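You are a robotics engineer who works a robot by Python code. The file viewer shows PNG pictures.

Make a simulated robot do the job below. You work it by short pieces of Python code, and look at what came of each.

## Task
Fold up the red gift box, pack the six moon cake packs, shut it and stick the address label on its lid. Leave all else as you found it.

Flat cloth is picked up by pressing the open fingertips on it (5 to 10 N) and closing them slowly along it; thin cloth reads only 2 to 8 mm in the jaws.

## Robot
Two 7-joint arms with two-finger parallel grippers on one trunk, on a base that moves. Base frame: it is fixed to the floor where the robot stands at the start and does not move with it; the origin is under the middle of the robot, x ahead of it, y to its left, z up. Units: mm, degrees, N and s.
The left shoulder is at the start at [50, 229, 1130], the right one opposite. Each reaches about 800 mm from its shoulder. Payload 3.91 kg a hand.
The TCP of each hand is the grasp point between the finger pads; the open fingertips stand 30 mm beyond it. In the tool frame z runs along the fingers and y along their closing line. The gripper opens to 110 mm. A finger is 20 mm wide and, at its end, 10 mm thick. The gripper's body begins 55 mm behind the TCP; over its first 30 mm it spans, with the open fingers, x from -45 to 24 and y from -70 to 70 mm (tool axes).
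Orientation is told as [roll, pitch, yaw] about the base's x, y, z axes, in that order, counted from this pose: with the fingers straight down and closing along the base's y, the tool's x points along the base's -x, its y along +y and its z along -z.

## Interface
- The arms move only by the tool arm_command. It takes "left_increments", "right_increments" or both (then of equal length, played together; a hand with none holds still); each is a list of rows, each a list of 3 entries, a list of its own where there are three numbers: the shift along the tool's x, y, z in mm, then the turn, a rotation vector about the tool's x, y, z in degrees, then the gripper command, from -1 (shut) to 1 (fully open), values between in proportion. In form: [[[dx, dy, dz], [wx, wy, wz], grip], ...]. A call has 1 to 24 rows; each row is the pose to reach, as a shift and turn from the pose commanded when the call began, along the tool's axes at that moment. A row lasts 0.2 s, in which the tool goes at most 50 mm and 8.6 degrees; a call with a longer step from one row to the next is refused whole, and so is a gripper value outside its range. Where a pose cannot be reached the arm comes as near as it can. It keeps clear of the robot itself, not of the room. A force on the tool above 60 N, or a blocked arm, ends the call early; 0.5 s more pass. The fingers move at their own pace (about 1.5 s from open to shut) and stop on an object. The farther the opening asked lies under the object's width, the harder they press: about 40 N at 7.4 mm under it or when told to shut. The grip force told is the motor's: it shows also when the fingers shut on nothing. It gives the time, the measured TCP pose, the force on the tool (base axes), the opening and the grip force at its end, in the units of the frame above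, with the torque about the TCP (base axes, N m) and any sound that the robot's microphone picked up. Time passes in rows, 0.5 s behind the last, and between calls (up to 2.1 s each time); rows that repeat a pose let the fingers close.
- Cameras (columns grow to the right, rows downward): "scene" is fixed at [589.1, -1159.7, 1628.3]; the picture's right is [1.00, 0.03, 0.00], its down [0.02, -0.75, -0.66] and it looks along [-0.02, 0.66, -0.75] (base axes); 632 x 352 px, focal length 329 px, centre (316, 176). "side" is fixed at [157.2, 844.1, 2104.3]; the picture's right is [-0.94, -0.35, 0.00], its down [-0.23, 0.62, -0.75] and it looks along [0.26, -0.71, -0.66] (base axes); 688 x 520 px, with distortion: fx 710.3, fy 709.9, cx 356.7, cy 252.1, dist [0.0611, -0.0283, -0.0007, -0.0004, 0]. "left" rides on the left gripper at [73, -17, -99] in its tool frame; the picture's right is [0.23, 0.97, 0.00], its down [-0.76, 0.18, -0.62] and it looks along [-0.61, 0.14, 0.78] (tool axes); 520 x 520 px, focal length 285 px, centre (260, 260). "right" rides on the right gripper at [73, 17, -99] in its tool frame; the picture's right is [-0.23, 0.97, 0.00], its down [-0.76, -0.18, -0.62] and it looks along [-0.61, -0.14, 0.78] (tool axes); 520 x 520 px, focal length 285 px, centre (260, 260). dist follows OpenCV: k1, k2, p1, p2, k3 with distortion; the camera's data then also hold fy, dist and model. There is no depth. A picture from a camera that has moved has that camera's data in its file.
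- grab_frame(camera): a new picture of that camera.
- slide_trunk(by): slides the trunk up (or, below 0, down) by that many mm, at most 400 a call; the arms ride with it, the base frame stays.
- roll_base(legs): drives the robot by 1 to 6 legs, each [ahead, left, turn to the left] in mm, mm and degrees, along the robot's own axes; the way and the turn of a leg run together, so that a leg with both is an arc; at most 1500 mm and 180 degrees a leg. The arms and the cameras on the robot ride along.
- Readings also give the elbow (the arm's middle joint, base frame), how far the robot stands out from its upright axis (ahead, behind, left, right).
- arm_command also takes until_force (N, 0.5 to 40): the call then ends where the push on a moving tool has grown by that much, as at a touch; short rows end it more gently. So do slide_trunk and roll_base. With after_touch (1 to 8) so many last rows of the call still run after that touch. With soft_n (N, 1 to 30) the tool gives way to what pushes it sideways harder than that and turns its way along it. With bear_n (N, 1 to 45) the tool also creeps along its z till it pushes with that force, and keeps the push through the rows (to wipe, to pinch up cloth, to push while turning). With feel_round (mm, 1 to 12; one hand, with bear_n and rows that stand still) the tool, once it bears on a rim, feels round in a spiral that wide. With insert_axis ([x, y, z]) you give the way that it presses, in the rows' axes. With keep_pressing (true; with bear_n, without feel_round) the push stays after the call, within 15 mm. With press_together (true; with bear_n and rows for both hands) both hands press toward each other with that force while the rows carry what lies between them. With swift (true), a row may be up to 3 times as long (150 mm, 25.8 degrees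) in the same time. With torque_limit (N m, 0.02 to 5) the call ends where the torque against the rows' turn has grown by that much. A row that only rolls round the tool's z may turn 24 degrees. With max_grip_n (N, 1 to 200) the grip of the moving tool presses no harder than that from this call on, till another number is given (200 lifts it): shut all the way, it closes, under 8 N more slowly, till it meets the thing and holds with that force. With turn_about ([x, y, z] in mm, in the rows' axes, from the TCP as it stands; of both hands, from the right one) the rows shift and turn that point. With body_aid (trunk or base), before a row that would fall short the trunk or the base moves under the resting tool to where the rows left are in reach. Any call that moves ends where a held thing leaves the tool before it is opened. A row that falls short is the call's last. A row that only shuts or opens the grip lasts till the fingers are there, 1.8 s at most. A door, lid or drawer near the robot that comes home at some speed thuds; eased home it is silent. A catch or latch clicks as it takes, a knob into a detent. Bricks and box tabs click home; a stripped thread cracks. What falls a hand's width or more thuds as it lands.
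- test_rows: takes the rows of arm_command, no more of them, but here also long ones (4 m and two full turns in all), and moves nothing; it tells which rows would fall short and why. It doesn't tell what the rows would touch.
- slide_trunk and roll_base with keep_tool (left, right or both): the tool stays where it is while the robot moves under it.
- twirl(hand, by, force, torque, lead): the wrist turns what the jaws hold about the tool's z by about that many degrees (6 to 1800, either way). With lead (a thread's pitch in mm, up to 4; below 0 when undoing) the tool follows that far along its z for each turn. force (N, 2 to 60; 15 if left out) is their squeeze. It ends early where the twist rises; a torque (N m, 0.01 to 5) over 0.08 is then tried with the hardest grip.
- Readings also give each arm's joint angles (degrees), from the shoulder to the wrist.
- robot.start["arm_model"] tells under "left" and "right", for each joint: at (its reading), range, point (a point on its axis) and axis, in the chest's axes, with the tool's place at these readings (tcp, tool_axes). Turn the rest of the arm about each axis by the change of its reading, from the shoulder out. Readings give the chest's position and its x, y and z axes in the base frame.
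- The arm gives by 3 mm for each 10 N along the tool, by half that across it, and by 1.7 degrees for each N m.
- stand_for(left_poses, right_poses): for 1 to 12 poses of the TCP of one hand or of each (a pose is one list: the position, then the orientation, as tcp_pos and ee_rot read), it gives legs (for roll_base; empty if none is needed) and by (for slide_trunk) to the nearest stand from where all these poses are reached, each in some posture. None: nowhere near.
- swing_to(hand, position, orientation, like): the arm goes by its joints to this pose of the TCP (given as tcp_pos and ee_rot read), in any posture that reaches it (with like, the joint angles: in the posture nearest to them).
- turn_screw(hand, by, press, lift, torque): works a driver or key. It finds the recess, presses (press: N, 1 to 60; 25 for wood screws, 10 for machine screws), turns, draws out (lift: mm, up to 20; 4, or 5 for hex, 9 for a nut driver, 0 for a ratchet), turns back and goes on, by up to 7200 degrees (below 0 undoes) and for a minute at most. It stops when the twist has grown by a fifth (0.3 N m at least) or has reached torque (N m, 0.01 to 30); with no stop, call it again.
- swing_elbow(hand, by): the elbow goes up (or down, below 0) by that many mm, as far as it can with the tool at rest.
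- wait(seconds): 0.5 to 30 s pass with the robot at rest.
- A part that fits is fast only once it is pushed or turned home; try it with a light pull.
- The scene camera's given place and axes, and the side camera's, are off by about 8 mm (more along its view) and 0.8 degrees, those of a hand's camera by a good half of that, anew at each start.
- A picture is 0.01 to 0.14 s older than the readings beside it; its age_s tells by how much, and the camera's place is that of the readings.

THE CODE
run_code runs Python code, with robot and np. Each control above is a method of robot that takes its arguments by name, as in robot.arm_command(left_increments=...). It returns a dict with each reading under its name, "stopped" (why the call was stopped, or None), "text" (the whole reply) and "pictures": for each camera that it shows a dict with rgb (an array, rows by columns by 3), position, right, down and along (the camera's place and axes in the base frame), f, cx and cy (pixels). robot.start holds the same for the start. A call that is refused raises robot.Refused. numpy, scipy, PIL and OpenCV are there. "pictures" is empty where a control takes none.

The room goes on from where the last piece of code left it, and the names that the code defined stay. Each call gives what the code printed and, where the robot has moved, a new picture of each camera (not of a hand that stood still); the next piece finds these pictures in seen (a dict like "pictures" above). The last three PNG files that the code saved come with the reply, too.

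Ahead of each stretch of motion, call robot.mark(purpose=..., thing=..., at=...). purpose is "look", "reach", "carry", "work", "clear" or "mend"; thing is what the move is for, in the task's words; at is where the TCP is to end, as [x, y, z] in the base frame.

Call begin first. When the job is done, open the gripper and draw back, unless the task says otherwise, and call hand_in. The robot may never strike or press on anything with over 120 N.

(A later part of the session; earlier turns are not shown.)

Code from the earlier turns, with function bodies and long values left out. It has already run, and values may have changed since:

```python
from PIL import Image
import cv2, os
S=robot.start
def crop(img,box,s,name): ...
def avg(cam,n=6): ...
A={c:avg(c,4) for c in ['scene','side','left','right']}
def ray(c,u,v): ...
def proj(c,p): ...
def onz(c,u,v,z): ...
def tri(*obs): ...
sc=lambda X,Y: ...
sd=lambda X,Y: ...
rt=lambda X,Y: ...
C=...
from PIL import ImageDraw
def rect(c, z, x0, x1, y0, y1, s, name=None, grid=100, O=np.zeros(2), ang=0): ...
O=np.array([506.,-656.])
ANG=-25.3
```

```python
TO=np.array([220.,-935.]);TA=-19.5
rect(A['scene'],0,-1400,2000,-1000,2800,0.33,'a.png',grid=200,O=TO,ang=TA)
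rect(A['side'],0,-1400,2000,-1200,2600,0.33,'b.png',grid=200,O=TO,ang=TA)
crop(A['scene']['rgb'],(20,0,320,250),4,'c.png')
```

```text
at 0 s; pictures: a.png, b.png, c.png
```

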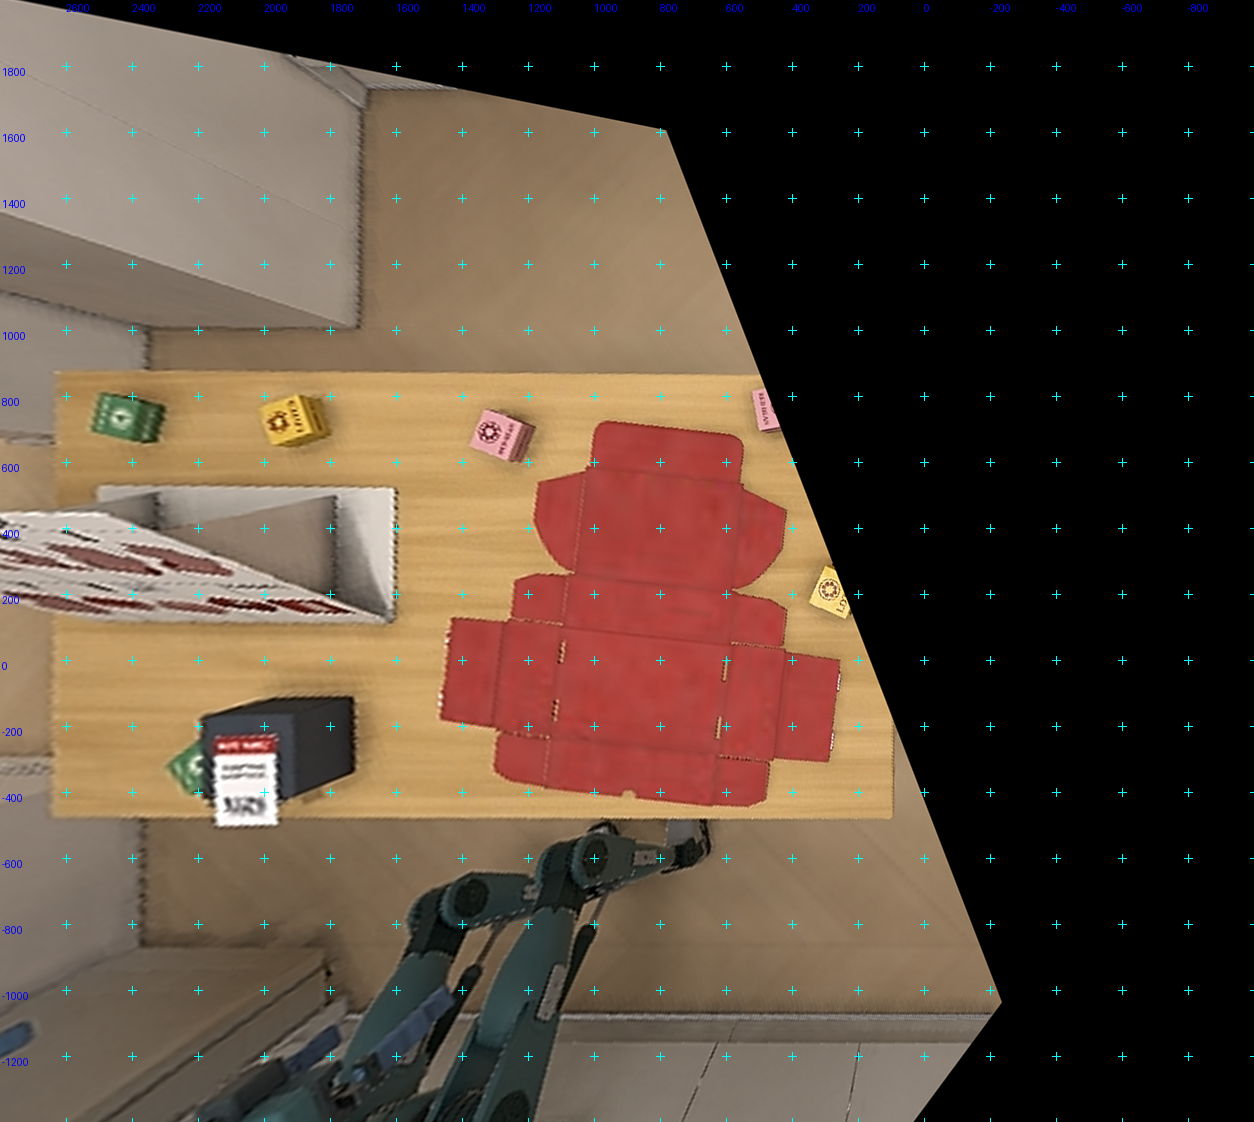

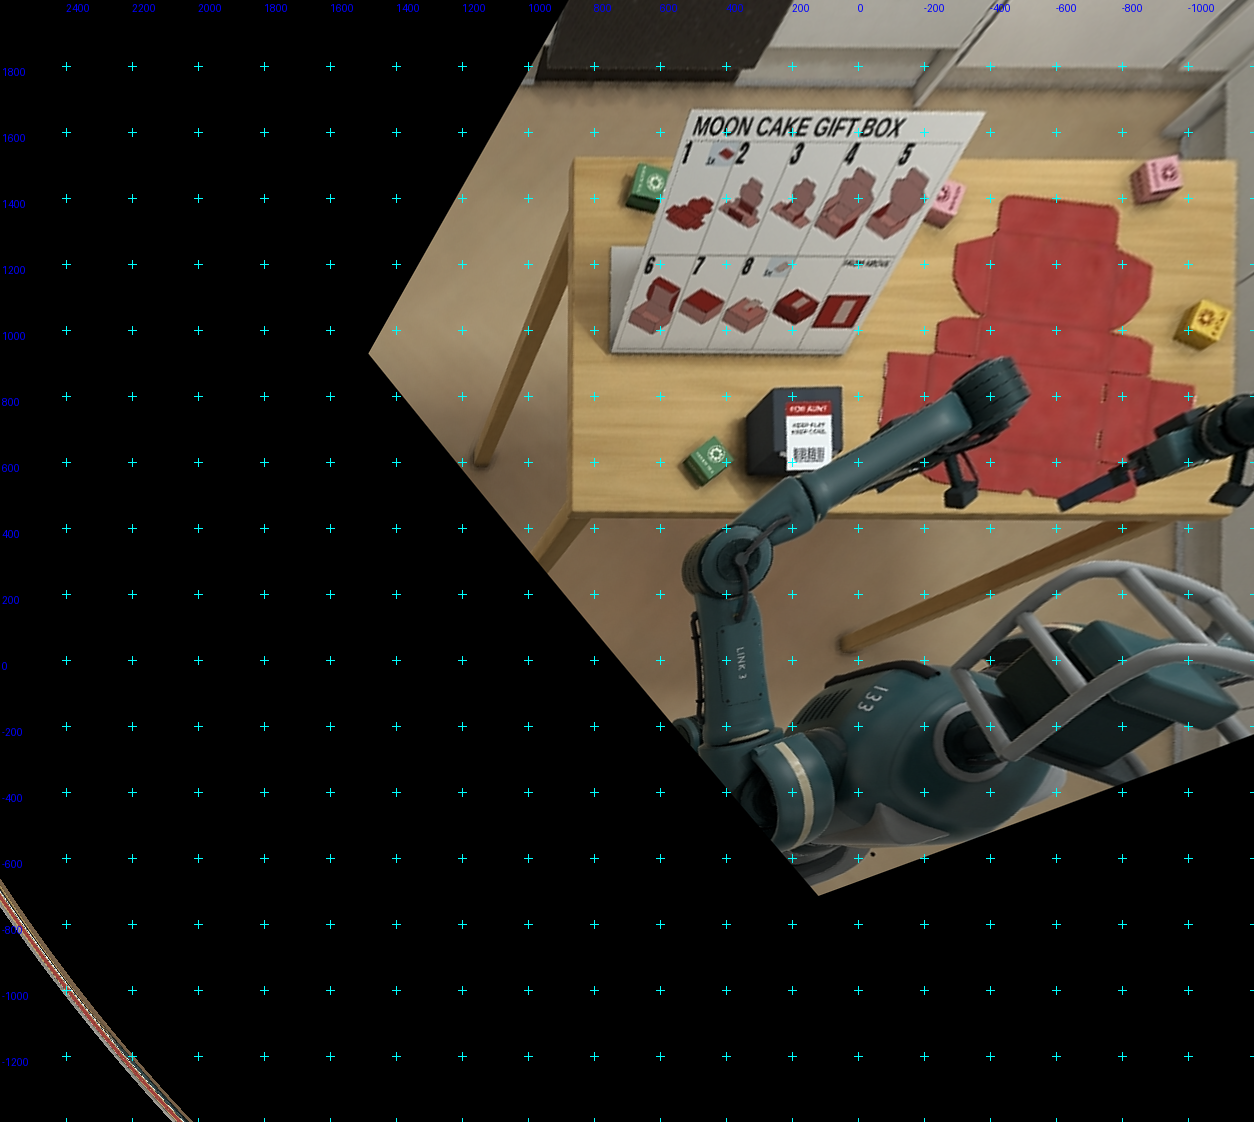

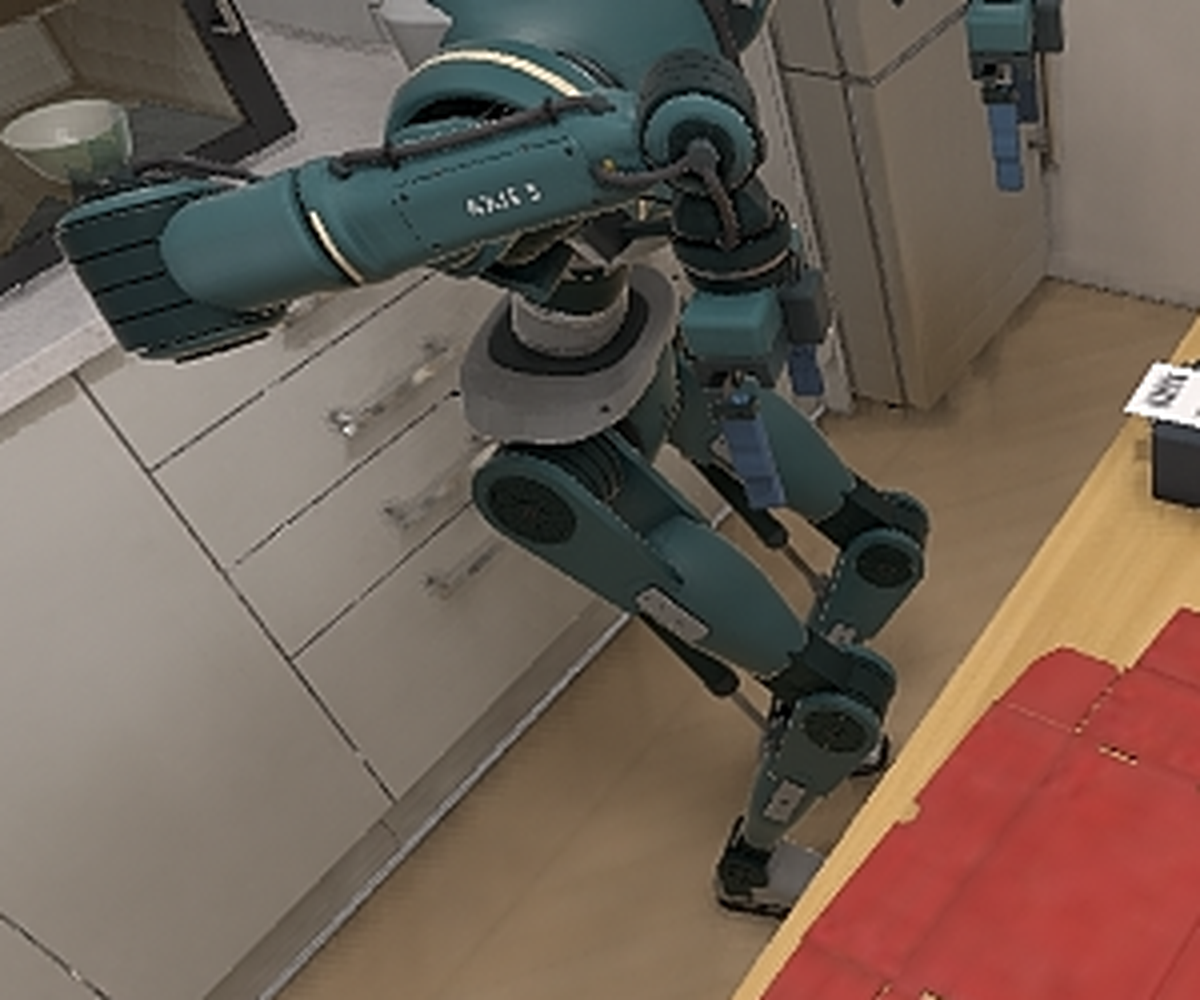

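```python
from scipy.spatial.transform import Rotation as Rot, Slerp
R0=np.diag([-1.,1,-1])
def rpy2R(e): return Rot.from_euler('xyz',e,degrees=True).as_matrix()@R0
def R2rpy(R): return Rot.from_matrix(R@R0).as_euler('xyz',degrees=True)
def onplane(c,u,v,p0,n):
    o,d=ray(c,u,v); n=np.array(n,float); return o+d*((np.array(p0)-o)@n)/(d@n)
for X,Y in [(680,310),(460,390),(610,430),(890,680),(930,520),(500,500),(770,170)]:
    print((X,Y),[onplane(A['scene'],20+X/4,Y/4,[0,y,0],[0,1,0]).round(0) for y in (-100,0,100)])
crop(A['right']['rgb'],(60,200,200,340),8,'a.png')
crop(A['right']['rgb'],(350,150,520,300),7,'b.png')
crop(A['side']['rgb'],(465,120,555,255),8,'c.png')
```

```text
(680, 310) [array([  97., -100.,  961.]), array([ 51.,   0., 898.]), array([  4., 100., 835.])]
(460, 390) [array([-145., -100.,  869.]), array([-215.,    0.,  798.]), array([-284.,  100.,  726.])]
(610, 430) [array([ -13., -100.,  824.]), array([-69.,   0., 748.]), array([-126.,  100.,  673.])]
(890, 680) [array([ 207., -100.,  462.]), array([171.,   0., 352.]), array([135., 100., 242.])]
(930, 520) [array([ 292., -100.,  714.]), array([264.,   0., 628.]), array([236., 100., 542.])]
(500, 500) [array([-160., -100.,  731.]), array([-231.,    0.,  647.]), array([-301.,  100.,  562.])]
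(770, 170) [array([ 212., -100., 1096.]), array([ 177.,    0., 1046.]), array([141., 100., 995.])]
at 0 s; pictures: a.png, b.png, c.png
```

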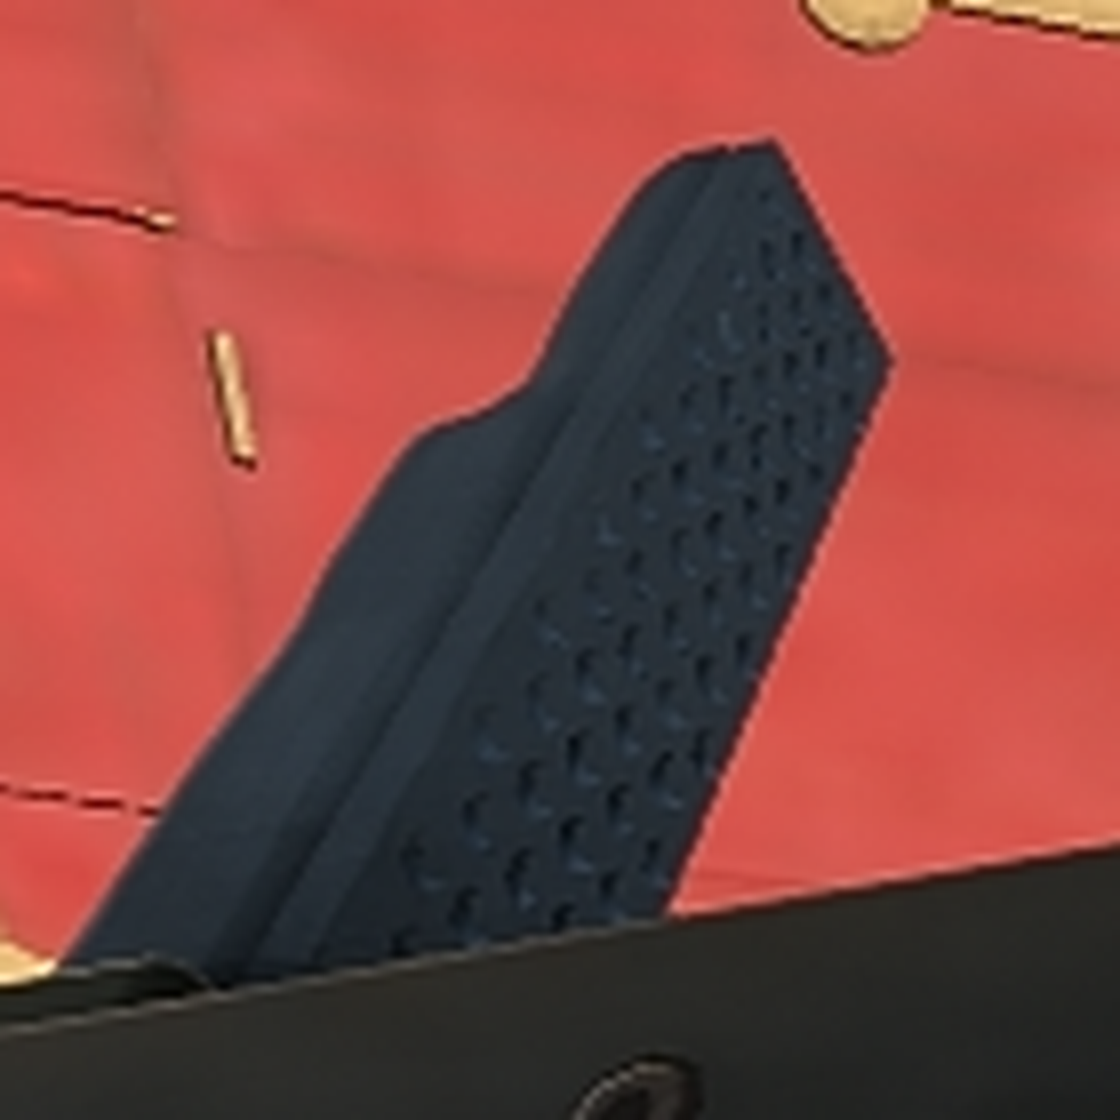

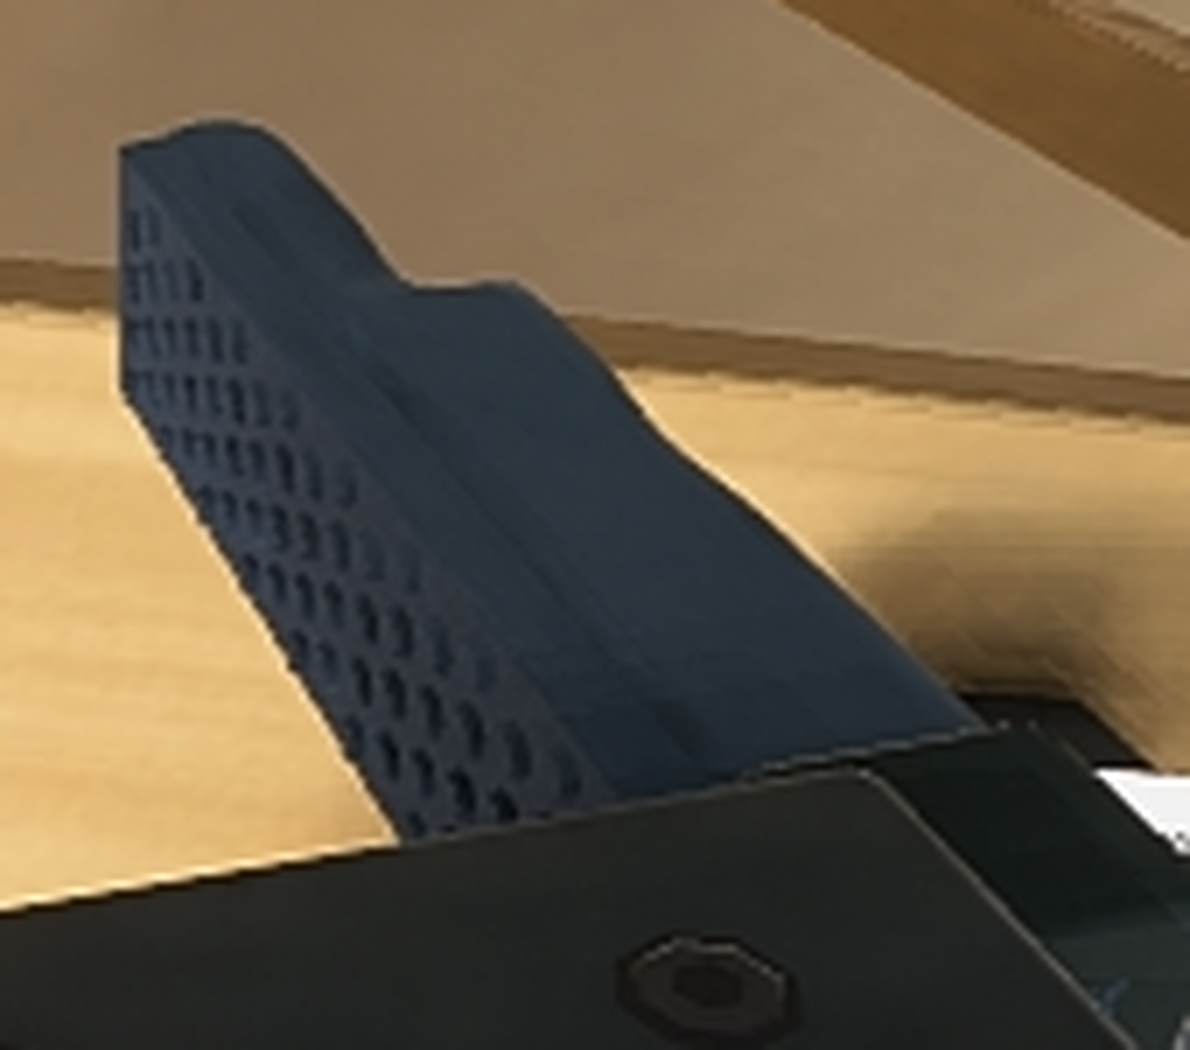

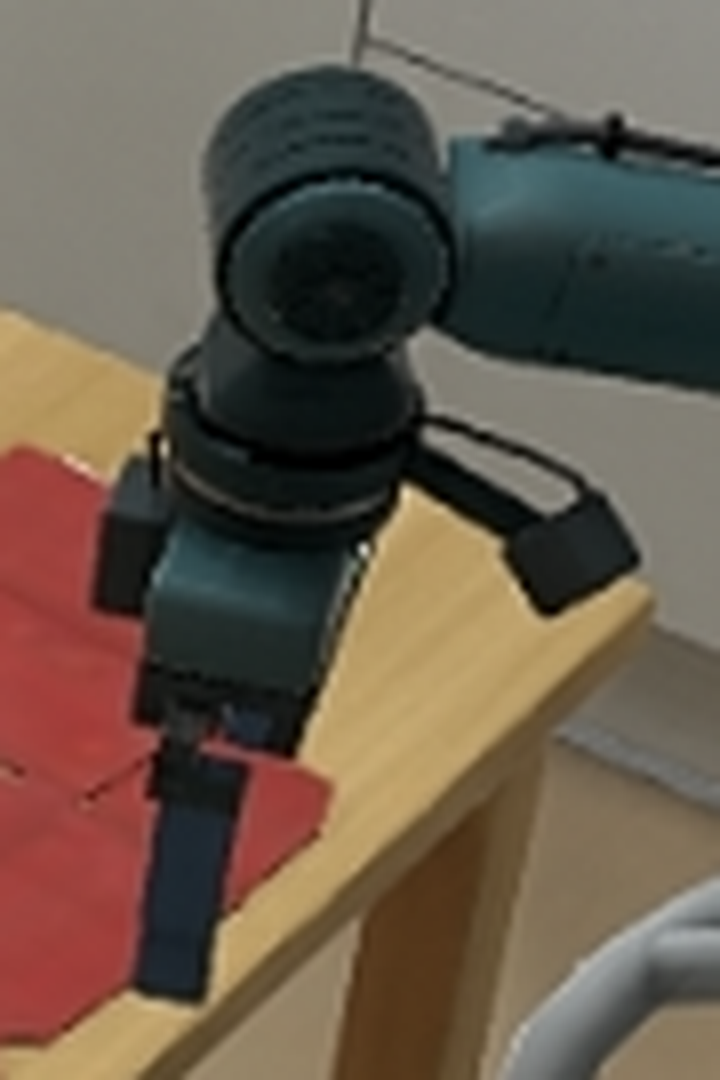

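```python
def pose(r,h): return np.array(r[h+'_tcp_pos'],float),rpy2R(r[h+'_ee_rot'])
def cam_in_tool(c,p,R):
    d=dict(c); d['position']=R.T@(np.array(c['position'])-p)
    for k in('right','down','along'): d[k]=R.T@np.array(c[k])
    return d
CT={h:cam_in_tool(A[h],*pose(S,h)) for h in('left','right')}
for h in CT: print(h,CT[h]['position'].round(1),CT[h]['along'].round(3))
c=CT['right']
print('pad corners', [onplane(c,60+X/8,200+Y/8,[0,-55,0],[0,1,0]).round(1) for X,Y in[(775,138),(895,360)]],[onplane(c,350+X/7,150+Y/7,[0,55,0],[0,1,0]).round(1) for X,Y in[(120,150),(120,385)]])
print('profile',[onplane(c,350+X/7,150+Y/7,[10,0,0],[1,0,0]).round(1) for X,Y in[(120,150),(165,138),(220,120),(280,140),(350,210),(410,288),(510,282),(570,320),(660,430),(800,550),(980,725),(610,795)]])
print(proj(c,[[10,-55,30],[-10,-55,30],[10,55,30],[-10,55,30]]),[(60+X/8,200+Y/8) for X,Y in[(775,138),(895,360)]],[(350+X/7,150+Y/7) for X,Y in[(120,150),(120,385)]])

AM=S['arm_model']
def fk(h,q):
    m=AM[h]; R=np.eye(3); t=np.zeros(3); pts=[]
    for i in range(7):
        a=np.array(m['axis'][i]);a=a/np.linalg.norm(a);p=np.array(m['point'][i])
        pts.append(R@p+t)
        Ri=Rot.from_rotvec(a*np.radians(q[i]-m['at'][i])).as_matrix()
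        t=t+R@(p-Ri@p); R=R@Ri
    return R@np.array(m['tcp'])+t, R@np.array(m['tool_axes']).T, np.array(pts)
for h in AM: print(fk(h,AM[h]['at'])[:2])
```

```text
left [ 72.5 -17.3 -98.9] [-0.606  0.142  0.782]
right [ 74.6  18.8 -99.3] [-0.608 -0.141  0.782]
pad corners [array([  9.7, -55. ,  38.8]), array([-10.1, -55. ,  39.3])] [array([15.7, 55. , 26.7]), array([-1.5, 55. , 26.5])]
profile [array([10. , 58.5, 39. ]), array([10. , 61.7, 39.3]), array([10. , 65.8, 40.3]), array([10. , 68.2, 35.2]), array([10. , 68.4, 23.1]), array([10. , 67.7, 11.9]), array([10. , 72.7, 10.3]), array([10. , 73.6,  4.9]), array([10. , 72.6, -7.4]), array([ 10. ,  73.2, -19.2]), array([ 10. ,  73.1, -32.8]), array([ 10. ,  58.2, -33.4])]
[[151.91229763 225.22065691]
 [167.88830154 254.4269119 ]
 [365.07659728 180.27510285]
 [365.1648801  216.27018968]] [(156.875, 217.25), (171.875, 245.0)] [(367.14285714285717, 171.42857142857142), (367.14285714285717, 205.0)]
(array([410.8, -68.8, -17.5]), array([[-1.e+00, -2.e-04,  0.e+00],
       [-2.e-04,  1.e+00,  0.e+00],
       [ 0.e+00,  0.e+00, -1.e+00]]))
(array([ 298.4, -454.1,  -33.5]), array([[-1.e+00,  0.e+00, -1.e-04],
       [ 0.e+00,  1.e+00,  0.e+00],
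       [ 1.e-04,  0.e+00, -1.e+00]]))
at 0 s; pictures: none, as the robot has not moved
```

```python
from scipy.optimize import least_squares
def Rz(a): return Rot.from_euler('z',a,degrees=True).as_matrix()
def Ry(a): return Rot.from_euler('y',a,degrees=True).as_matrix()
def Rx(a): return Rot.from_euler('x',a,degrees=True).as_matrix()
def ik(h,p,R,q0,chest=(0,0,1130),head=0,w=0.02):
    Rc=Rz(head); p=Rc.T@(np.array(p)-np.array(chest)); R=Rc.T@R
    lo,hi=np.array(AM[h]['range']).T; q0=np.clip(np.array(q0,float),lo+1,hi-1)
    def f(q):
        a,b,_=fk(h,q); return np.r_[a-p,Rot.from_matrix(R.T@b).as_rotvec()*300,w*(q-q0)]
    s=least_squares(f,q0,bounds=(lo,hi)); a,b,pts=fk(h,s.x)
    return s.x.round(0),round(float(np.linalg.norm(s.fun[:6])),1),pts[3].round(0)
ZT=855
qr=AM['right']['at']; ql=[60,60,-40,90,100,-90,40]
for name,h,p,yaw in [('hold','left',(460,70,ZT+32),0),('hold','left',(460,70,ZT+32),-90),('Lside','left',(440,230,ZT+30),0),('Lhigh','left',(440,100,ZT+190),0),('front','right',(342,-45,ZT+30),90),('Rside','right',(440,-230,ZT+30),0),('dust','right',(690,-130,ZT+30),0)]:
    for cz in (1130,1200):
        print(name,yaw,cz,ik(h,p,rpy2R([0,0,yaw]),ql if h=='left' else qr,chest=(0,0,cz)))
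```

```text
hold 0 1130 (array([  67.,   23.,  -69.,   95.,   69., -102.,   66.]), 0.0, array([ 322.,  331., -109.]))
hold 0 1200 (array([ 60.,  22., -72.,  91.,  62., -95.,  63.]), 0.0, array([ 308.,  328., -142.]))
hold -90 1130 (array([ 71.,  24., -75.,  95.,  73., -98., -23.]), 0.0, array([327., 338., -88.]))
hold -90 1200 (array([ 66.,  24., -80.,  91.,  68., -90., -25.]), 0.0, array([ 318.,  335., -117.]))
Lside 0 1130 (array([  59.,   49.,  -60.,  107.,   72., -101.,   52.]), 0.0, array([ 241.,  450., -104.]))
Lside 0 1200 (array([ 52.,  48., -63., 103.,  65., -92.,  49.]), 0.0, array([ 231.,  446., -130.]))
Lhigh 0 1130 (array([  84.,   27.,  -63.,  100.,   88., -115.,   71.]), 0.0, array([335., 352., -21.]))
Lhigh 0 1200 (array([  74.,   28.,  -64.,  103.,   80., -111.,   70.]), 0.0, array([324., 358., -67.]))
front 90 1130 (array([-66., 147.,  58., 127.,  95., -58.,  -3.]), 64.6, array([ 300., -384.,  100.]))
front 90 1200 (array([  51.,   23.,  -74.,  114.,   57., -102.,   -9.]), 0.0, array([ 281., -335., -178.]))
Rside 0 1130 (array([-54., 147.,  30., 107., 114., -48.,  49.]), 0.0, array([ 276., -390.,  140.]))
Rside 0 1200 (array([ 44.,  44., -52., 103.,  60., -99.,  46.]), 0.0, array([ 221., -433., -160.]))
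dust 0 1130 (array([-66., 147.,  49.,  82., 114., -53.,  37.]), 165.0, array([ 300., -385.,   97.]))
dust 0 1200 (array([ 77.,  -5., -62.,   8.,  60., -77.,  12.]), 41.1, array([ 351., -183.,  -60.]))
at 0 s; pictures: none, as the robot has not moved
```

```python
ST={'r':S}
def show(r,keys=('tcp_pos','ee_rot','force','ft_torque','finger_gap','finger_force')):
    ST['r']=r
    print('t',r.get('time_s'),'stopped:',r['stopped'])
    for h in('left','right'):
        print(' ',h,*[f"{k}={r.get(h+'_'+k)}" for k in keys])
    extra=[l for l in r['text'].split('\n') if not l.startswith(('left_','right_','time_s','trunk travel','stands out','chest axes','robot x','chest pos'))]
    if extra: print('  >>',' | '.join(extra))
def arc_leg(r,x,y,hd):
    x0,y0,h0=r['robot x, y, heading']; th=np.radians((hd-h0+180)%360-180)
    d=(Rz(-h0)@np.array([x-x0,y-y0,0]))[:2]
    V=np.eye(2) if abs(th)<1e-6 else np.array([[np.sin(th),-(1-np.cos(th))],[1-np.cos(th),np.sin(th)]])/th
    a=np.linalg.solve(V,d); return [float(a[0]),float(a[1]),float(np.degrees(th))]
BO=np.array([505.,-656.,855.]);BA=-25.4
st=BO+Rz(BA)@np.array([-440,0,0])
leg=arc_leg(S,st[0],st[1],BA);print(st,leg)
robot.mark(purpose='reach',thing='red gift box blank',at=[float(BO[0]),float(BO[1]),1050.])
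r=robot.roll_base(legs=[leg]);print(r['text'])
r=robot.slide_trunk(by=100);print(r['text']);ST['r']=r
```

```text
[ 107.53247114 -467.2685413   855.        ] [207.96023706633588, -433.29986729217336, -25.5]
time_s: 4.4
left_tcp_pos: [450.2, -702.8, 1112.7]
left_ee_rot: [-0.1, 0.0, -25.0]
left_force: [0.5, -0.7, 0.0]
left_ft_torque: [0.0, 0.0, -0.02]
left_finger_gap: 110.2
left_finger_force: 0.1
left_joint angles: [103.6, 0.1, -74.5, 78.2, -79.2, 107.6, -98.3]
left_elbow: [513.9, -423.3, 1207.6]
right_tcp_pos: [186.1, -1005.1, 1097.9]
right_ee_rot: [0.0, 0.0, -25.1]
right_force: [0.5, -0.2, -0.4]
right_ft_torque: [-0.04, -0.02, 0.0]
right_finger_gap: 109.6
right_finger_force: 0.1
right_joint angles: [31.7, 111.0, -15.0, 113.0, 113.9, -99.2, 16.5]
right_elbow: [-102.3, -940.5, 1229.9]
trunk travel left (down, up): [-350.0, 153.0]
robot x, y, heading: [105.1, -467.4, -25.2]
stands out: [456.0, 295.0, 295.0, 586.0]
chest position: [107.1, -466.7, 1130.3]
chest axes: [[0.9059, -0.4235, 0.0003], [0.4235, 0.9059, -0.0003], [-0.0001, 0.0004, 1.0]]
time_s: 6.2
left_tcp_pos: [449.2, -704.3, 1212.1]
left_ee_rot: [-0.1, 0.0, -25.0]
left_force: [-0.1, 0.0, 0.0]
left_ft_torque: [0.01, 0.02, -0.02]
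left_finger_gap: 110.2
left_finger_force: 0.0
left_joint angles: [103.7, 0.1, -74.7, 78.3, -79.2, 107.5, -98.3]
left_elbow: [513.7, -426.8, 1308.8]
right_tcp_pos: [186.2, -1004.9, 1195.8]
right_ee_rot: [0.0, 0.1, -25.0]
right_force: [-0.6, 0.0, -0.1]
right_ft_torque: [0.05, -0.02, -0.01]
right_finger_gap: 109.6
right_finger_force: 0.1
right_joint angles: [31.7, 111.0, -14.9, 113.0, 113.8, -99.2, 16.5]
right_elbow: [-101.8, -944.5, 1334.6]
trunk travel left (down, up): [-450.0, 53.0]
robot x, y, heading: [105.1, -467.7, -25.2]
stands out: [456.0, 295.0, 295.0, 587.0]
chest position: [107.9, -467.7, 1230.5]
chest axes: [[0.9059, -0.4236, -0.0002], [0.4236, 0.9059, 0.0001], [0.0001, -0.0002, 1.0]]
at 6 s; pictures: scene, right, left, side
```

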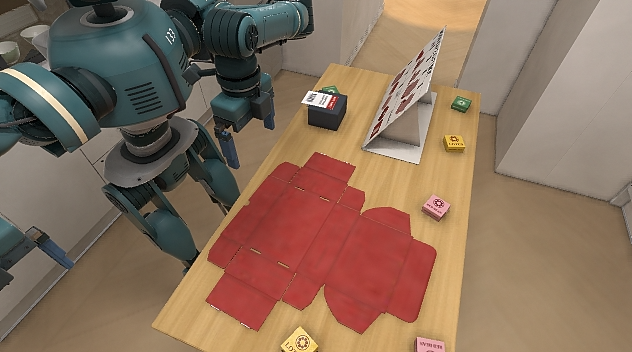

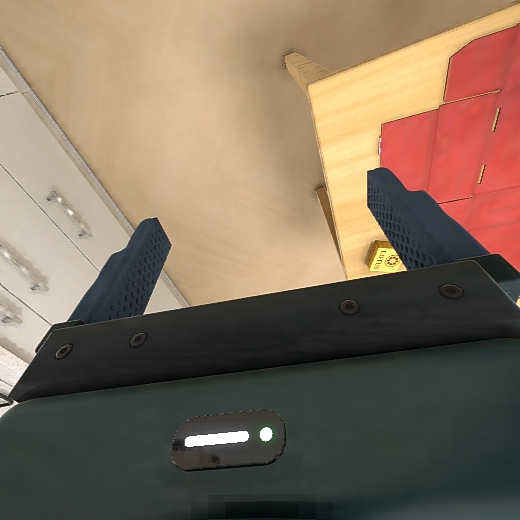

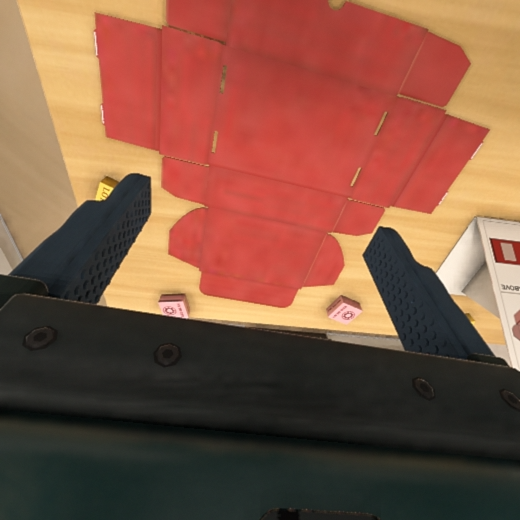

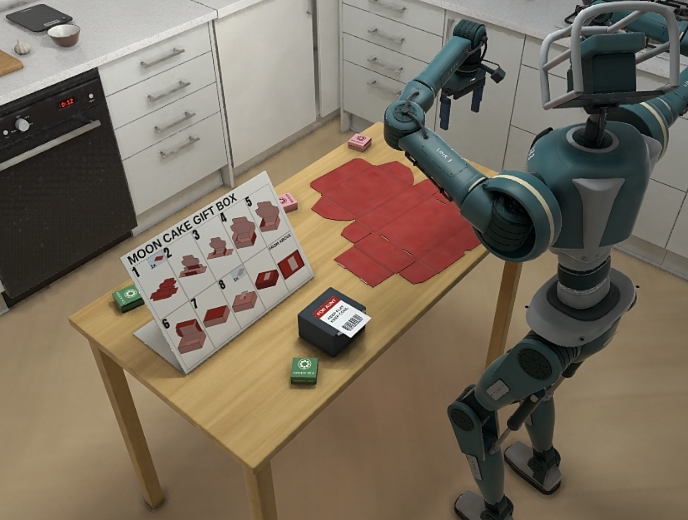

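```python
V={}
def keep(tag,cams=('left','right','scene','side'),n=1):
    r=ST['r']
    for c in cams:
        if n>1:
            fr=[robot.grab_frame(camera=c)['pictures'][c] for i in range(n)]
            d=dict(fr[0]); d['rgb']=np.clip(np.mean([f['rgb'].astype(float) for f in fr],0)+.5,0,255).astype(np.uint8)
        else: d=dict(robot.grab_frame(camera=c)['pictures'][c])
        d['cam']=c
        if c in('left','right'): d['tool']=pose(r,c)
        V[tag+c]=d
for c in A:
    V['s'+c]=dict(A[c]);V['s'+c]['cam']=c
    if c in('left','right'): V['s'+c]['tool']=pose(S,c)
keep('a',n=4)
crop(V['aleft']['rgb'],(80,0,300,320),4,'a.png')
crop(V['aleft']['rgb'],(280,0,500,320),4,'b.png')
crop(V['aright']['rgb'],(300,0,520,280),4,'c.png')
```

```text
at 6 s; pictures: a.png, b.png, c.png
```

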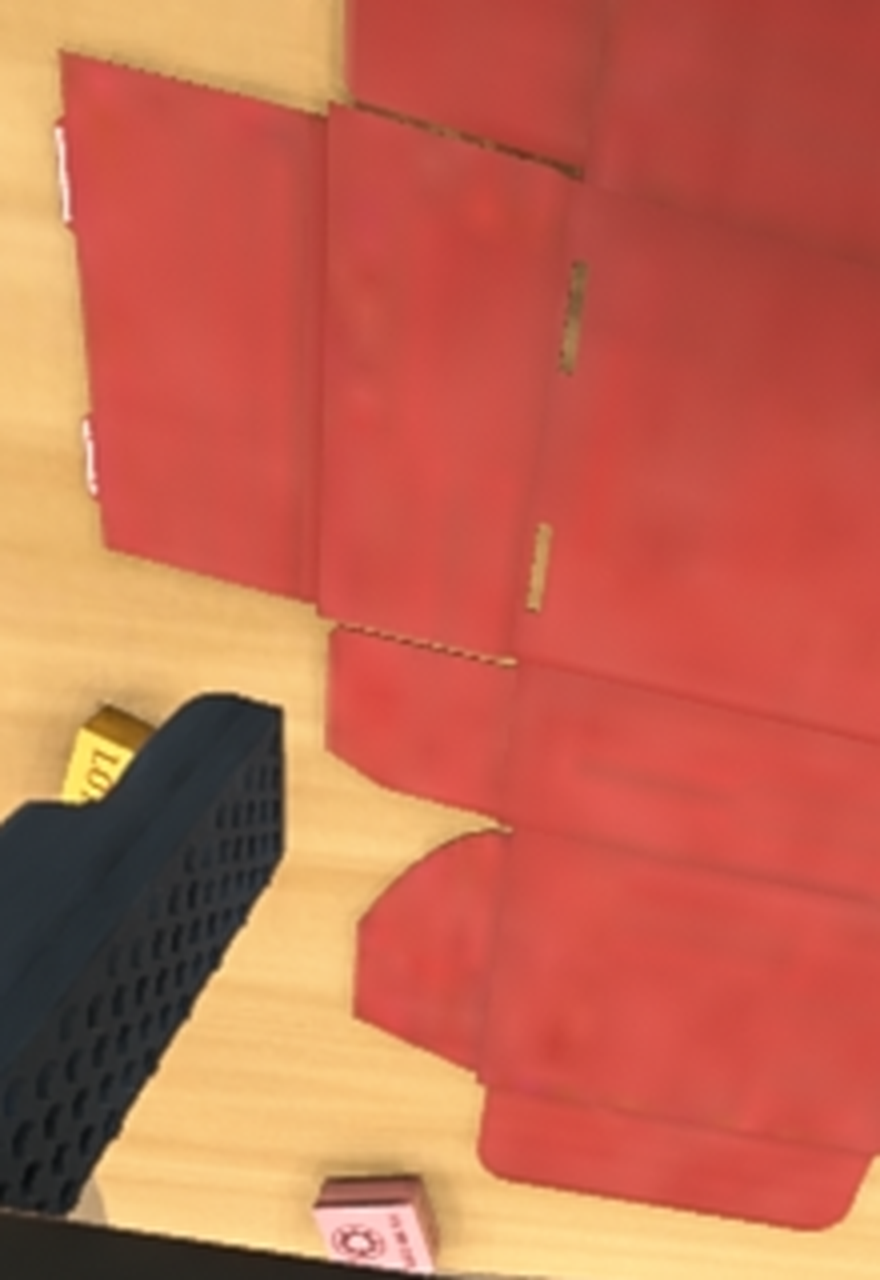

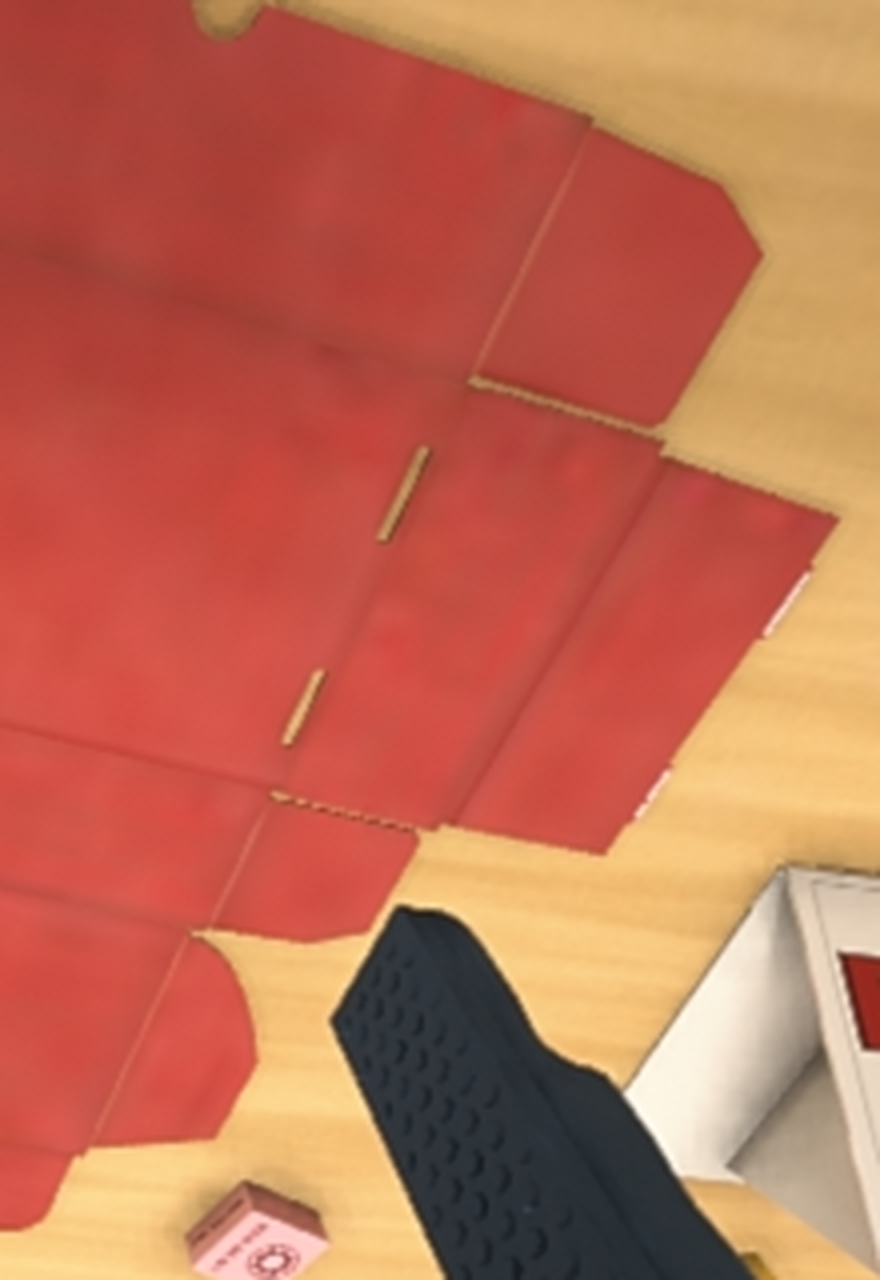

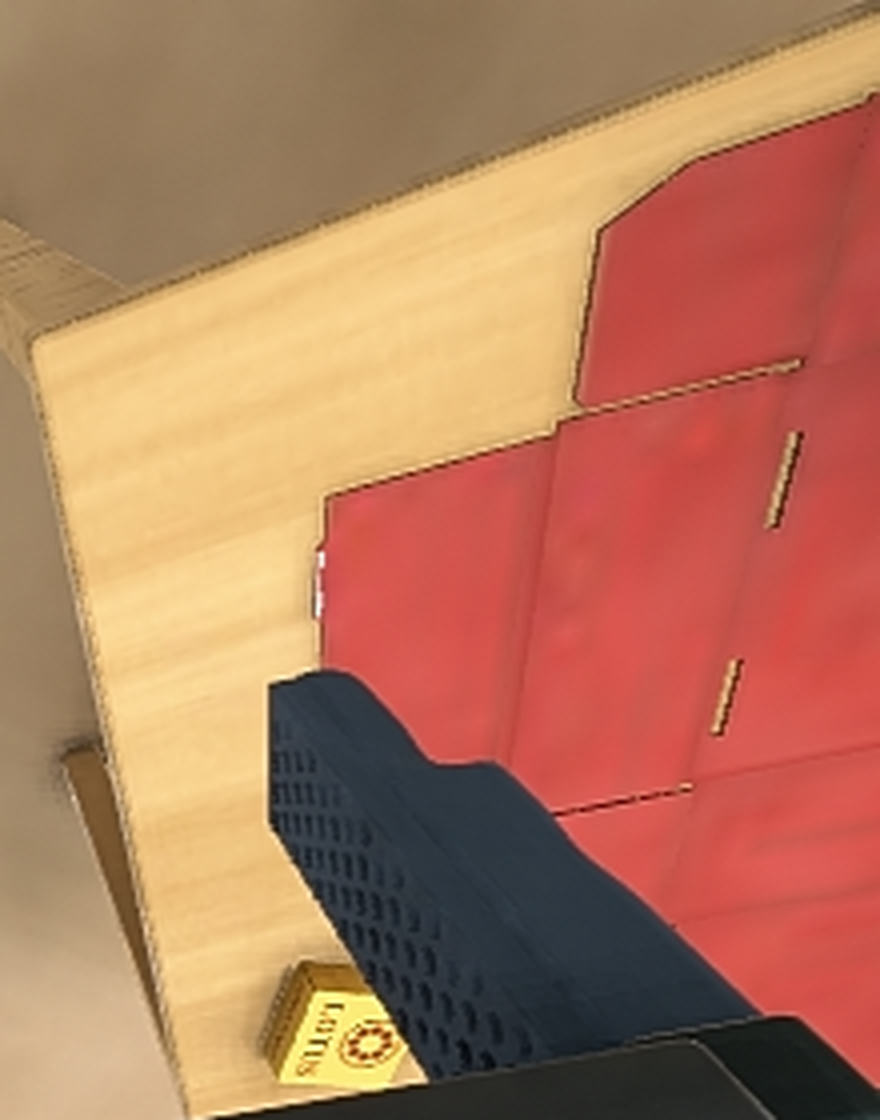

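```python
OBS=[]
def add(view,o,s,d):
    for k,(X,Y) in d.items(): OBS.append((view,k,o[0]+X/s,o[1]+Y/s))
add('aleft',(80,0),4,dict(inF_R=(61,50),inB_R=(105,547),slotF_R=(573,318),slotB_R=(539,568),outF_R=(329,101),outB_R=(318,614),earBt_R=(326,746),dustB_R=(358,925),dustA_R=(355,1016),slitB_R=(515,662),slitF_R=(583,174),vee_R=(512,829),lidc_R=(477,1081)))
add('aleft',(280,0),4,dict(inF_L=(839,518),inB_L=(605,854),slotF_L=(404,494),slotB_L=(303,707),outF_L=(664,441),earFt_L=(763,254),earFc_L=(722,183),wallF_L=(593,118),slitF_L=(469,380),slitB_L=(270,795),earBt_L=(367,932),dustB_L=(258,1060),dustA_L=(215,1139),vee_L=(190,933),lidc_L=(84,1156)))
add('aright',(300,0),4,dict(inF_R=(327,495),outF_R=(557,422),earFt_R=(598,233),earFc_R=(694,159),slotF_R=(783,480),slotB_R=(726,697),slitF_R=(802,362),slitB_R=(692,787),wallF_R=(870,95)))
add('sright',(0,140),3.5,dict(earFt_R=(51,151),earFc_R=(113,129),slotF_R=(312,383),slotF_L=(838,467),inF_L=(1186,470),earFt_L=(1058,331),earFc_L=(1010,296),wallF_L=(893,263),slitF_R=(287,308),slitF_L=(861,405),outF_R=(82,274)))
add('sscene',(190,130),4.5,dict(slotF_R=(296,544),slotB_R=(420,605),slotF_L=(493,263),slotB_L=(606,309),inB_L=(746,163),inF_L=(566,98),dustA_L=(988,379),dustA_R=(773,918),inB_R=(305,906),inF_R=(70,768),earFt_R=(79,584),earBt_R=(502,812),earBt_L=(785,278),dustB_R=(667,862),dustB_L=(906,346),lidc_R=(877,826)))
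add('sside',(290,120),5,dict(slotF_R=(868,472),slotB_R=(755,408),inB_L=(219,697),dustA_L=(106,443),dustA_R=(534,205),inB_R=(889,279),earFt_R=(1082,490),earBt_L=(255,572),earBt_R=(722,289)))
FING={'left':[([10,-55,30],80+282/4,707/4),([-10,-55,30],80+284/4,855/4),([10,55,30],280+398/4,906/4),([-10,55,30],280+331/4,1020/4)],
'right':[([10,-54.8,30],156.9,217.25),([-10,-54.8,30],171.9,245.0),([10,54.8,30],367.14,171.4),([-10,54.8,30],367.14,205.5)]}
M0=dict(inF=(-73,275),inB=(73,275),slotF=(-42,115),slotB=(42,115),outF=(-79,197),outB=(79,197),earBt=(140,192),earFt=(-135,192),earFc=(-148,165),dustB=(225,178),dustA=(280,178),slitB=(80,119),slitF=(-80,119),vee=(155,112),lidc=(310,112),wallF=(-152,119))
NOM={'left':dict(position=np.array([73.,-17,-99])),'right':dict(position=np.array([73.,17,-99]))}
for h,sg in(('left',1),('right',-1)):
    al=np.array([-0.6065,0.1415*sg,0.782]);al/=np.linalg.norm(al); rr=np.cross([0,0,1.],al)*-1; rr/=np.linalg.norm(rr); dn=np.cross(al,rr)
    NOM[h].update(along=al,right=rr,down=dn,f=284.7,cx=260.,cy=260.); print(h,rr.round(3),dn.round(3),CT[h]['right'].round(3),CT[h]['down'].round(3))
CAL={c:np.zeros(6) for c in('left','right','scene','side')}
def corr(v,cal=None,dp=None):
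    cal=CAL if cal is None else cal
    k=cal[v['cam']]; d=dict(v); Q=np.array([v['right'],v['down'],v['along']]).T
    u,_,w=np.linalg.svd(Q);Q=u@w
    d['position']=np.array(v['position'])+Q@k[:3]+(0 if dp is None else dp)
    Q=Q@Rot.from_rotvec(np.radians(k[3:])).as_matrix(); d['right'],d['down'],d['along']=Q.T
    return d
EXTRA=[]  # (view, base point, u, v, sigma)
def ba(zt=None):
    names=list(M0); cams=list(CAL); views=sorted({o[0] for o in OBS if V[o[0]]['cam'] in NOM})
    x0=np.r_[np.zeros(24),505,-656,855,-25.4,np.array([M0[n] for n in names]).ravel(),np.zeros(3*len(views))]
    def unpack(x):
        return {c:x[6*i:6*i+6] for i,c in enumerate(cams)},x[24:28],dict(zip(names,x[28:28+2*len(names)].reshape(-1,2))),dict(zip(views,x[28+2*len(names):].reshape(-1,3)))
    def f(x):
        cal,b,M,dp=unpack(x); res=[]; cv={n:corr(V[n],cal,dp.get(n)) for n in {o[0] for o in OBS}|{e[0] for e in EXTRA}}; Rb=Rz(b[3])
        for vn,k,u,v in OBS:
            n,s=k.split('_'); p=b[:3]+Rb@np.array([M[n][0],M[n][1]*(1 if s=='L' else -1),0]); res+=list((proj(cv[vn],p)[0]-[u,v])/0.4)
        for vn,p,u,v,sg in EXTRA: res+=list((proj(cv[vn],p)[0]-[u,v])/sg)
        for h in FING:
            c=corr(dict(NOM[h],cam=h),cal)
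            for p,u,v in FING[h]: res+=list((proj(c,p)[0]-[u,v])/0.7)
        for c in cams: s=0.55 if c in NOM else 1; res+=list(cal[c][:3]/(6*s))+list(cal[c][3:]/(0.55*s))
        for n in views: res+=list(dp[n]/0.6)
        res+=[(M['slotF'][0]+M['slotB'][0])/0.05]
        if zt is not None: res+=[(b[2]-zt)/0.3]
        return np.array(res)
    s=least_squares(f,x0); cal,b,M,dp=unpack(s.x); cov=np.linalg.inv(s.jac.T@s.jac)
    print('rms',np.sqrt(np.mean(s.fun[:2*len(OBS)]**2))*0.4,'pose',b.round(2),'sd',np.sqrt(np.diag(cov))[24:28].round(2))
    for c in cal: print(c,cal[c].round(2))
    print({k:tuple(v.round(1)) for k,v in M.items()})
    print('finger res',(s.fun[2*len(OBS)+2*len(EXTRA):][:16]*0.7).round(1))
    return cal,b,M
CAL,b,M=ba()
```

```text
left [ 0.227  0.974 -0.   ] [-0.762  0.178 -0.623] [ 0.227  0.974 -0.001] [-0.762  0.177 -0.623]
right [-0.227  0.974 -0.   ] [-0.762 -0.178 -0.623] [-0.226  0.974  0.   ] [-0.762 -0.177 -0.624]
rms 0.2292816936492244 pose [ 506.76 -663.88  849.21  -25.4 ] sd [0.8  0.68 0.8  0.08]
left [-2.92 -2.35  8.57 -0.05 -0.14 -0.27]
right [-0.36  3.41 -3.13 -0.18 -0.03  0.28]
scene [ 0.43  4.57  5.29 -0.49 -0.3  -0.35]
side [ 2.43  4.15 -5.17 -0.13  0.03 -0.47]
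{'inF': (np.float64(-73.2), np.float64(277.9)), 'inB': (np.float64(73.1), np.float64(278.3)), 'slotF': (np.float64(-41.8), np.float64(117.0)), 'slotB': (np.float64(41.8), np.float64(116.8)), 'outF': (np.float64(-80.1), np.float64(199.2)), 'outB': (np.float64(80.0), np.float64(199.1)), 'earBt': (np.float64(136.0), np.float64(194.6)), 'earFt': (np.float64(-135.5), np.float64(195.0)), 'earFc': (np.float64(-148.9), np.float64(169.9)), 'dustB': (np.float64(222.9), np.float64(177.8)), 'dustA': (np.float64(278.8), np.float64(177.5)), 'slitB': (np.float64(81.4), np.float64(121.0)), 'slitF': (np.float64(-80.7), np.float64(120.6)), 'vee': (np.float64(156.4), np.float64(113.4)), 'lidc': (np.float64(308.7), np.float64(112.8)), 'wallF': (np.float64(-153.4), np.float64(120.7))}
finger res [ 0.6 -1.1  0.2  0.9  0.3 -1.1 -1.1  1.5 -0.2 -0.6  0.4  1.1 -0.3 -1.3
 -0.2  1. ]
at 6 s; pictures: none, as the robot has not moved
```

```python
BO=b[:3].copy();BA=float(b[3])
def Bp(x,y,z): return BO+Rz(BA)@np.array([x,y,z],float)
def toB(p): return Rz(-BA)@(np.array(p,float)-BO)
def BR(roll=0,pitch=0,yaw=0): # yaw of the hand first, then leans about the box's axes
    return Rz(BA)@Ry(pitch)@Rx(roll)@Rz(yaw)@R0
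def G(mm): return float(np.clip(mm/55-1,-1,1))
def tip2tcp(p,R,off=(0,0,30)): return np.array(p)-R@np.array(off,float)
CMD={h:[*pose(ST['r'],h),1.0] for h in('left','right')}
def interp(start,wps,ns):
    out=[];p0,Ra,g0=start
    for (p,R,g),n in zip(wps,ns):
        rv=Rot.from_matrix(Ra.T@R).as_rotvec()
        for i in range(1,n+1):
            t=i/n; out.append((p0+(np.array(p)-p0)*t,Ra@Rot.from_rotvec(rv*t).as_matrix(),g0+(g-g0)*t))
        p0,Ra,g0=np.array(p),R,g
    return out
def need(start,wps,v=40,w=8):
    ns=[];p0,Ra,_=start
    for p,R,g in wps:
        ns.append(max(1,int(np.ceil(max(np.linalg.norm(p-p0)/v,np.degrees(Rot.from_matrix(Ra.T@R).magnitude())/w)-1e-6))));p0,Ra=p,R
    return ns
def path(h,wps,v=40,w=8,ns=None): return interp(CMD[h],wps,ns or need(CMD[h],wps,v,w))
def torows(h,seq):
    p0,Ra,_=CMD[h]
    return [[[float(x) for x in Ra.T@(p-p0)],[float(x) for x in np.degrees(Rot.from_matrix(Ra.T@R).as_rotvec())],float(np.clip(g,-1,1))] for p,R,g in seq]
def sync(h,r,g=None,defl=True):
    p,R=pose(r,h); F=R.T@np.array(r[h+'_force'])
    if defl and np.linalg.norm(F)>2: p=p-R@(F*np.array([.15,.15,.3]))
    CMD[h]=[p,R,CMD[h][2] if g is None else g]
def rep(r):
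    ST['r']=r
    print('t',r.get('time_s'),'stopped:',r['stopped'])
    for h in('left','right'):
        p,R=pose(r,h)
        print(' ',h[0].upper(),'tcpB',toB(p).round(1),'tipB',toB(p+R[:,2]*30).round(1),'rpyB',R2rpy(Rz(-BA)@R).round(1),'F',(Rz(-BA)@r[h+'_force']).round(1),'T',(Rz(-BA)@r[h+'_ft_torque']).round(2),'gap',r[h+'_finger_gap'],r[h+'_finger_force'],'err',(Rz(-BA)@(p-CMD[h][0])).round(1),'q',np.round(r[h+'_joint angles']).astype(int).tolist())
    extra=[l for l in r['text'].split('\n') if not l.startswith(('left_','right_','time_s','trunk travel','stands out','chest axes','robot x','chest pos'))]
    if extra: print('  >>',' | '.join(extra))
def run(L=None,Rr=None,quiet=False,**kw):
    seqs={h:list(s) for h,s in(('left',L),('right',Rr)) if s}
    n=max(len(s) for s in seqs.values())
    for s in seqs.values(): s+= [s[-1]]*(n-len(s))
    k=int(np.ceil(n/24)); m=int(np.ceil(n/k))
    for i in range(0,n,m):
        a={h+'_increments':torows(h,s[i:i+m]) for h,s in seqs.items()}
        r=robot.arm_command(**a,**kw)
        for h,s in seqs.items():
            e=s[i:i+m][-1]
            if r['stopped'] or 'bear_n' in kw or 'soft_n' in kw: sync(h,r,e[2])
            else: CMD[h]=[np.array(e[0]),e[1],e[2]]
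        if r['stopped']: break
    ST['r']=r
    if not quiet or r['stopped']: rep(r)
    return r
def test(L=None,Rr=None):
    seqs={h:list(s) for h,s in(('left',L),('right',Rr)) if s}
    n=max(len(s) for s in seqs.values())
    for s in seqs.values(): s+= [s[-1]]*(n-len(s))
    idx=np.unique(np.linspace(0,n-1,min(n,24)).round().astype(int))
    r=robot.test_rows(**{h+'_increments':torows(h,[s[i] for i in idx]) for h,s in seqs.items()}); print(r['text']); return r
def mark(pur,thing,p): robot.mark(purpose=pur,thing=thing,at=[float(x) for x in p])
def chest(): r=ST['r']; return dict(chest=r['chest position'],head=r['robot x, y, heading'][2])
pL=Bp(-12,66,130);RL=BR()
q,e,el=ik('left',pL,RL,[60,30,-60,95,70,-95,60],**chest());print(q,e,el)
mark('reach','red gift box: hold its floor down',Bp(-12,66,30))
r=robot.swing_to(hand='left',position=pL.tolist(),orientation=R2rpy(RL).tolist(),like=q.tolist())
CMD['left']=[pL,RL,1.0];rep(r)
```

```text
[  62.   22.  -67.  100.   66. -105.   70.] 0.0 [ 315.  327. -129.]
t 11.4 stopped: None
  L tcpB [-11.7  66.  130.5] tipB [-11.8  65.9 100.5] rpyB [-0.2  0.1  0. ] F [-0.4  0.1 -0.8] T [-0.01  0.03  0.01] gap 110.2 0.1 err [0.3 0.  0.5] q [61, 21, -65, 100, 64, -106, 69]
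  R tcpB [-144.  -445.9  346.9] tipB [-144.1 -445.9  316.9] rpyB [-0.   0.1  0.3] F [-1.5  0.1  0.4] T [-0.04 -0.01 -0.01] gap 109.6 0.0 err [-0.7 -0.3  0.3] q [32, 111, -15, 113, 114, -99, 16]
at 11 s; pictures: scene, left, side
```

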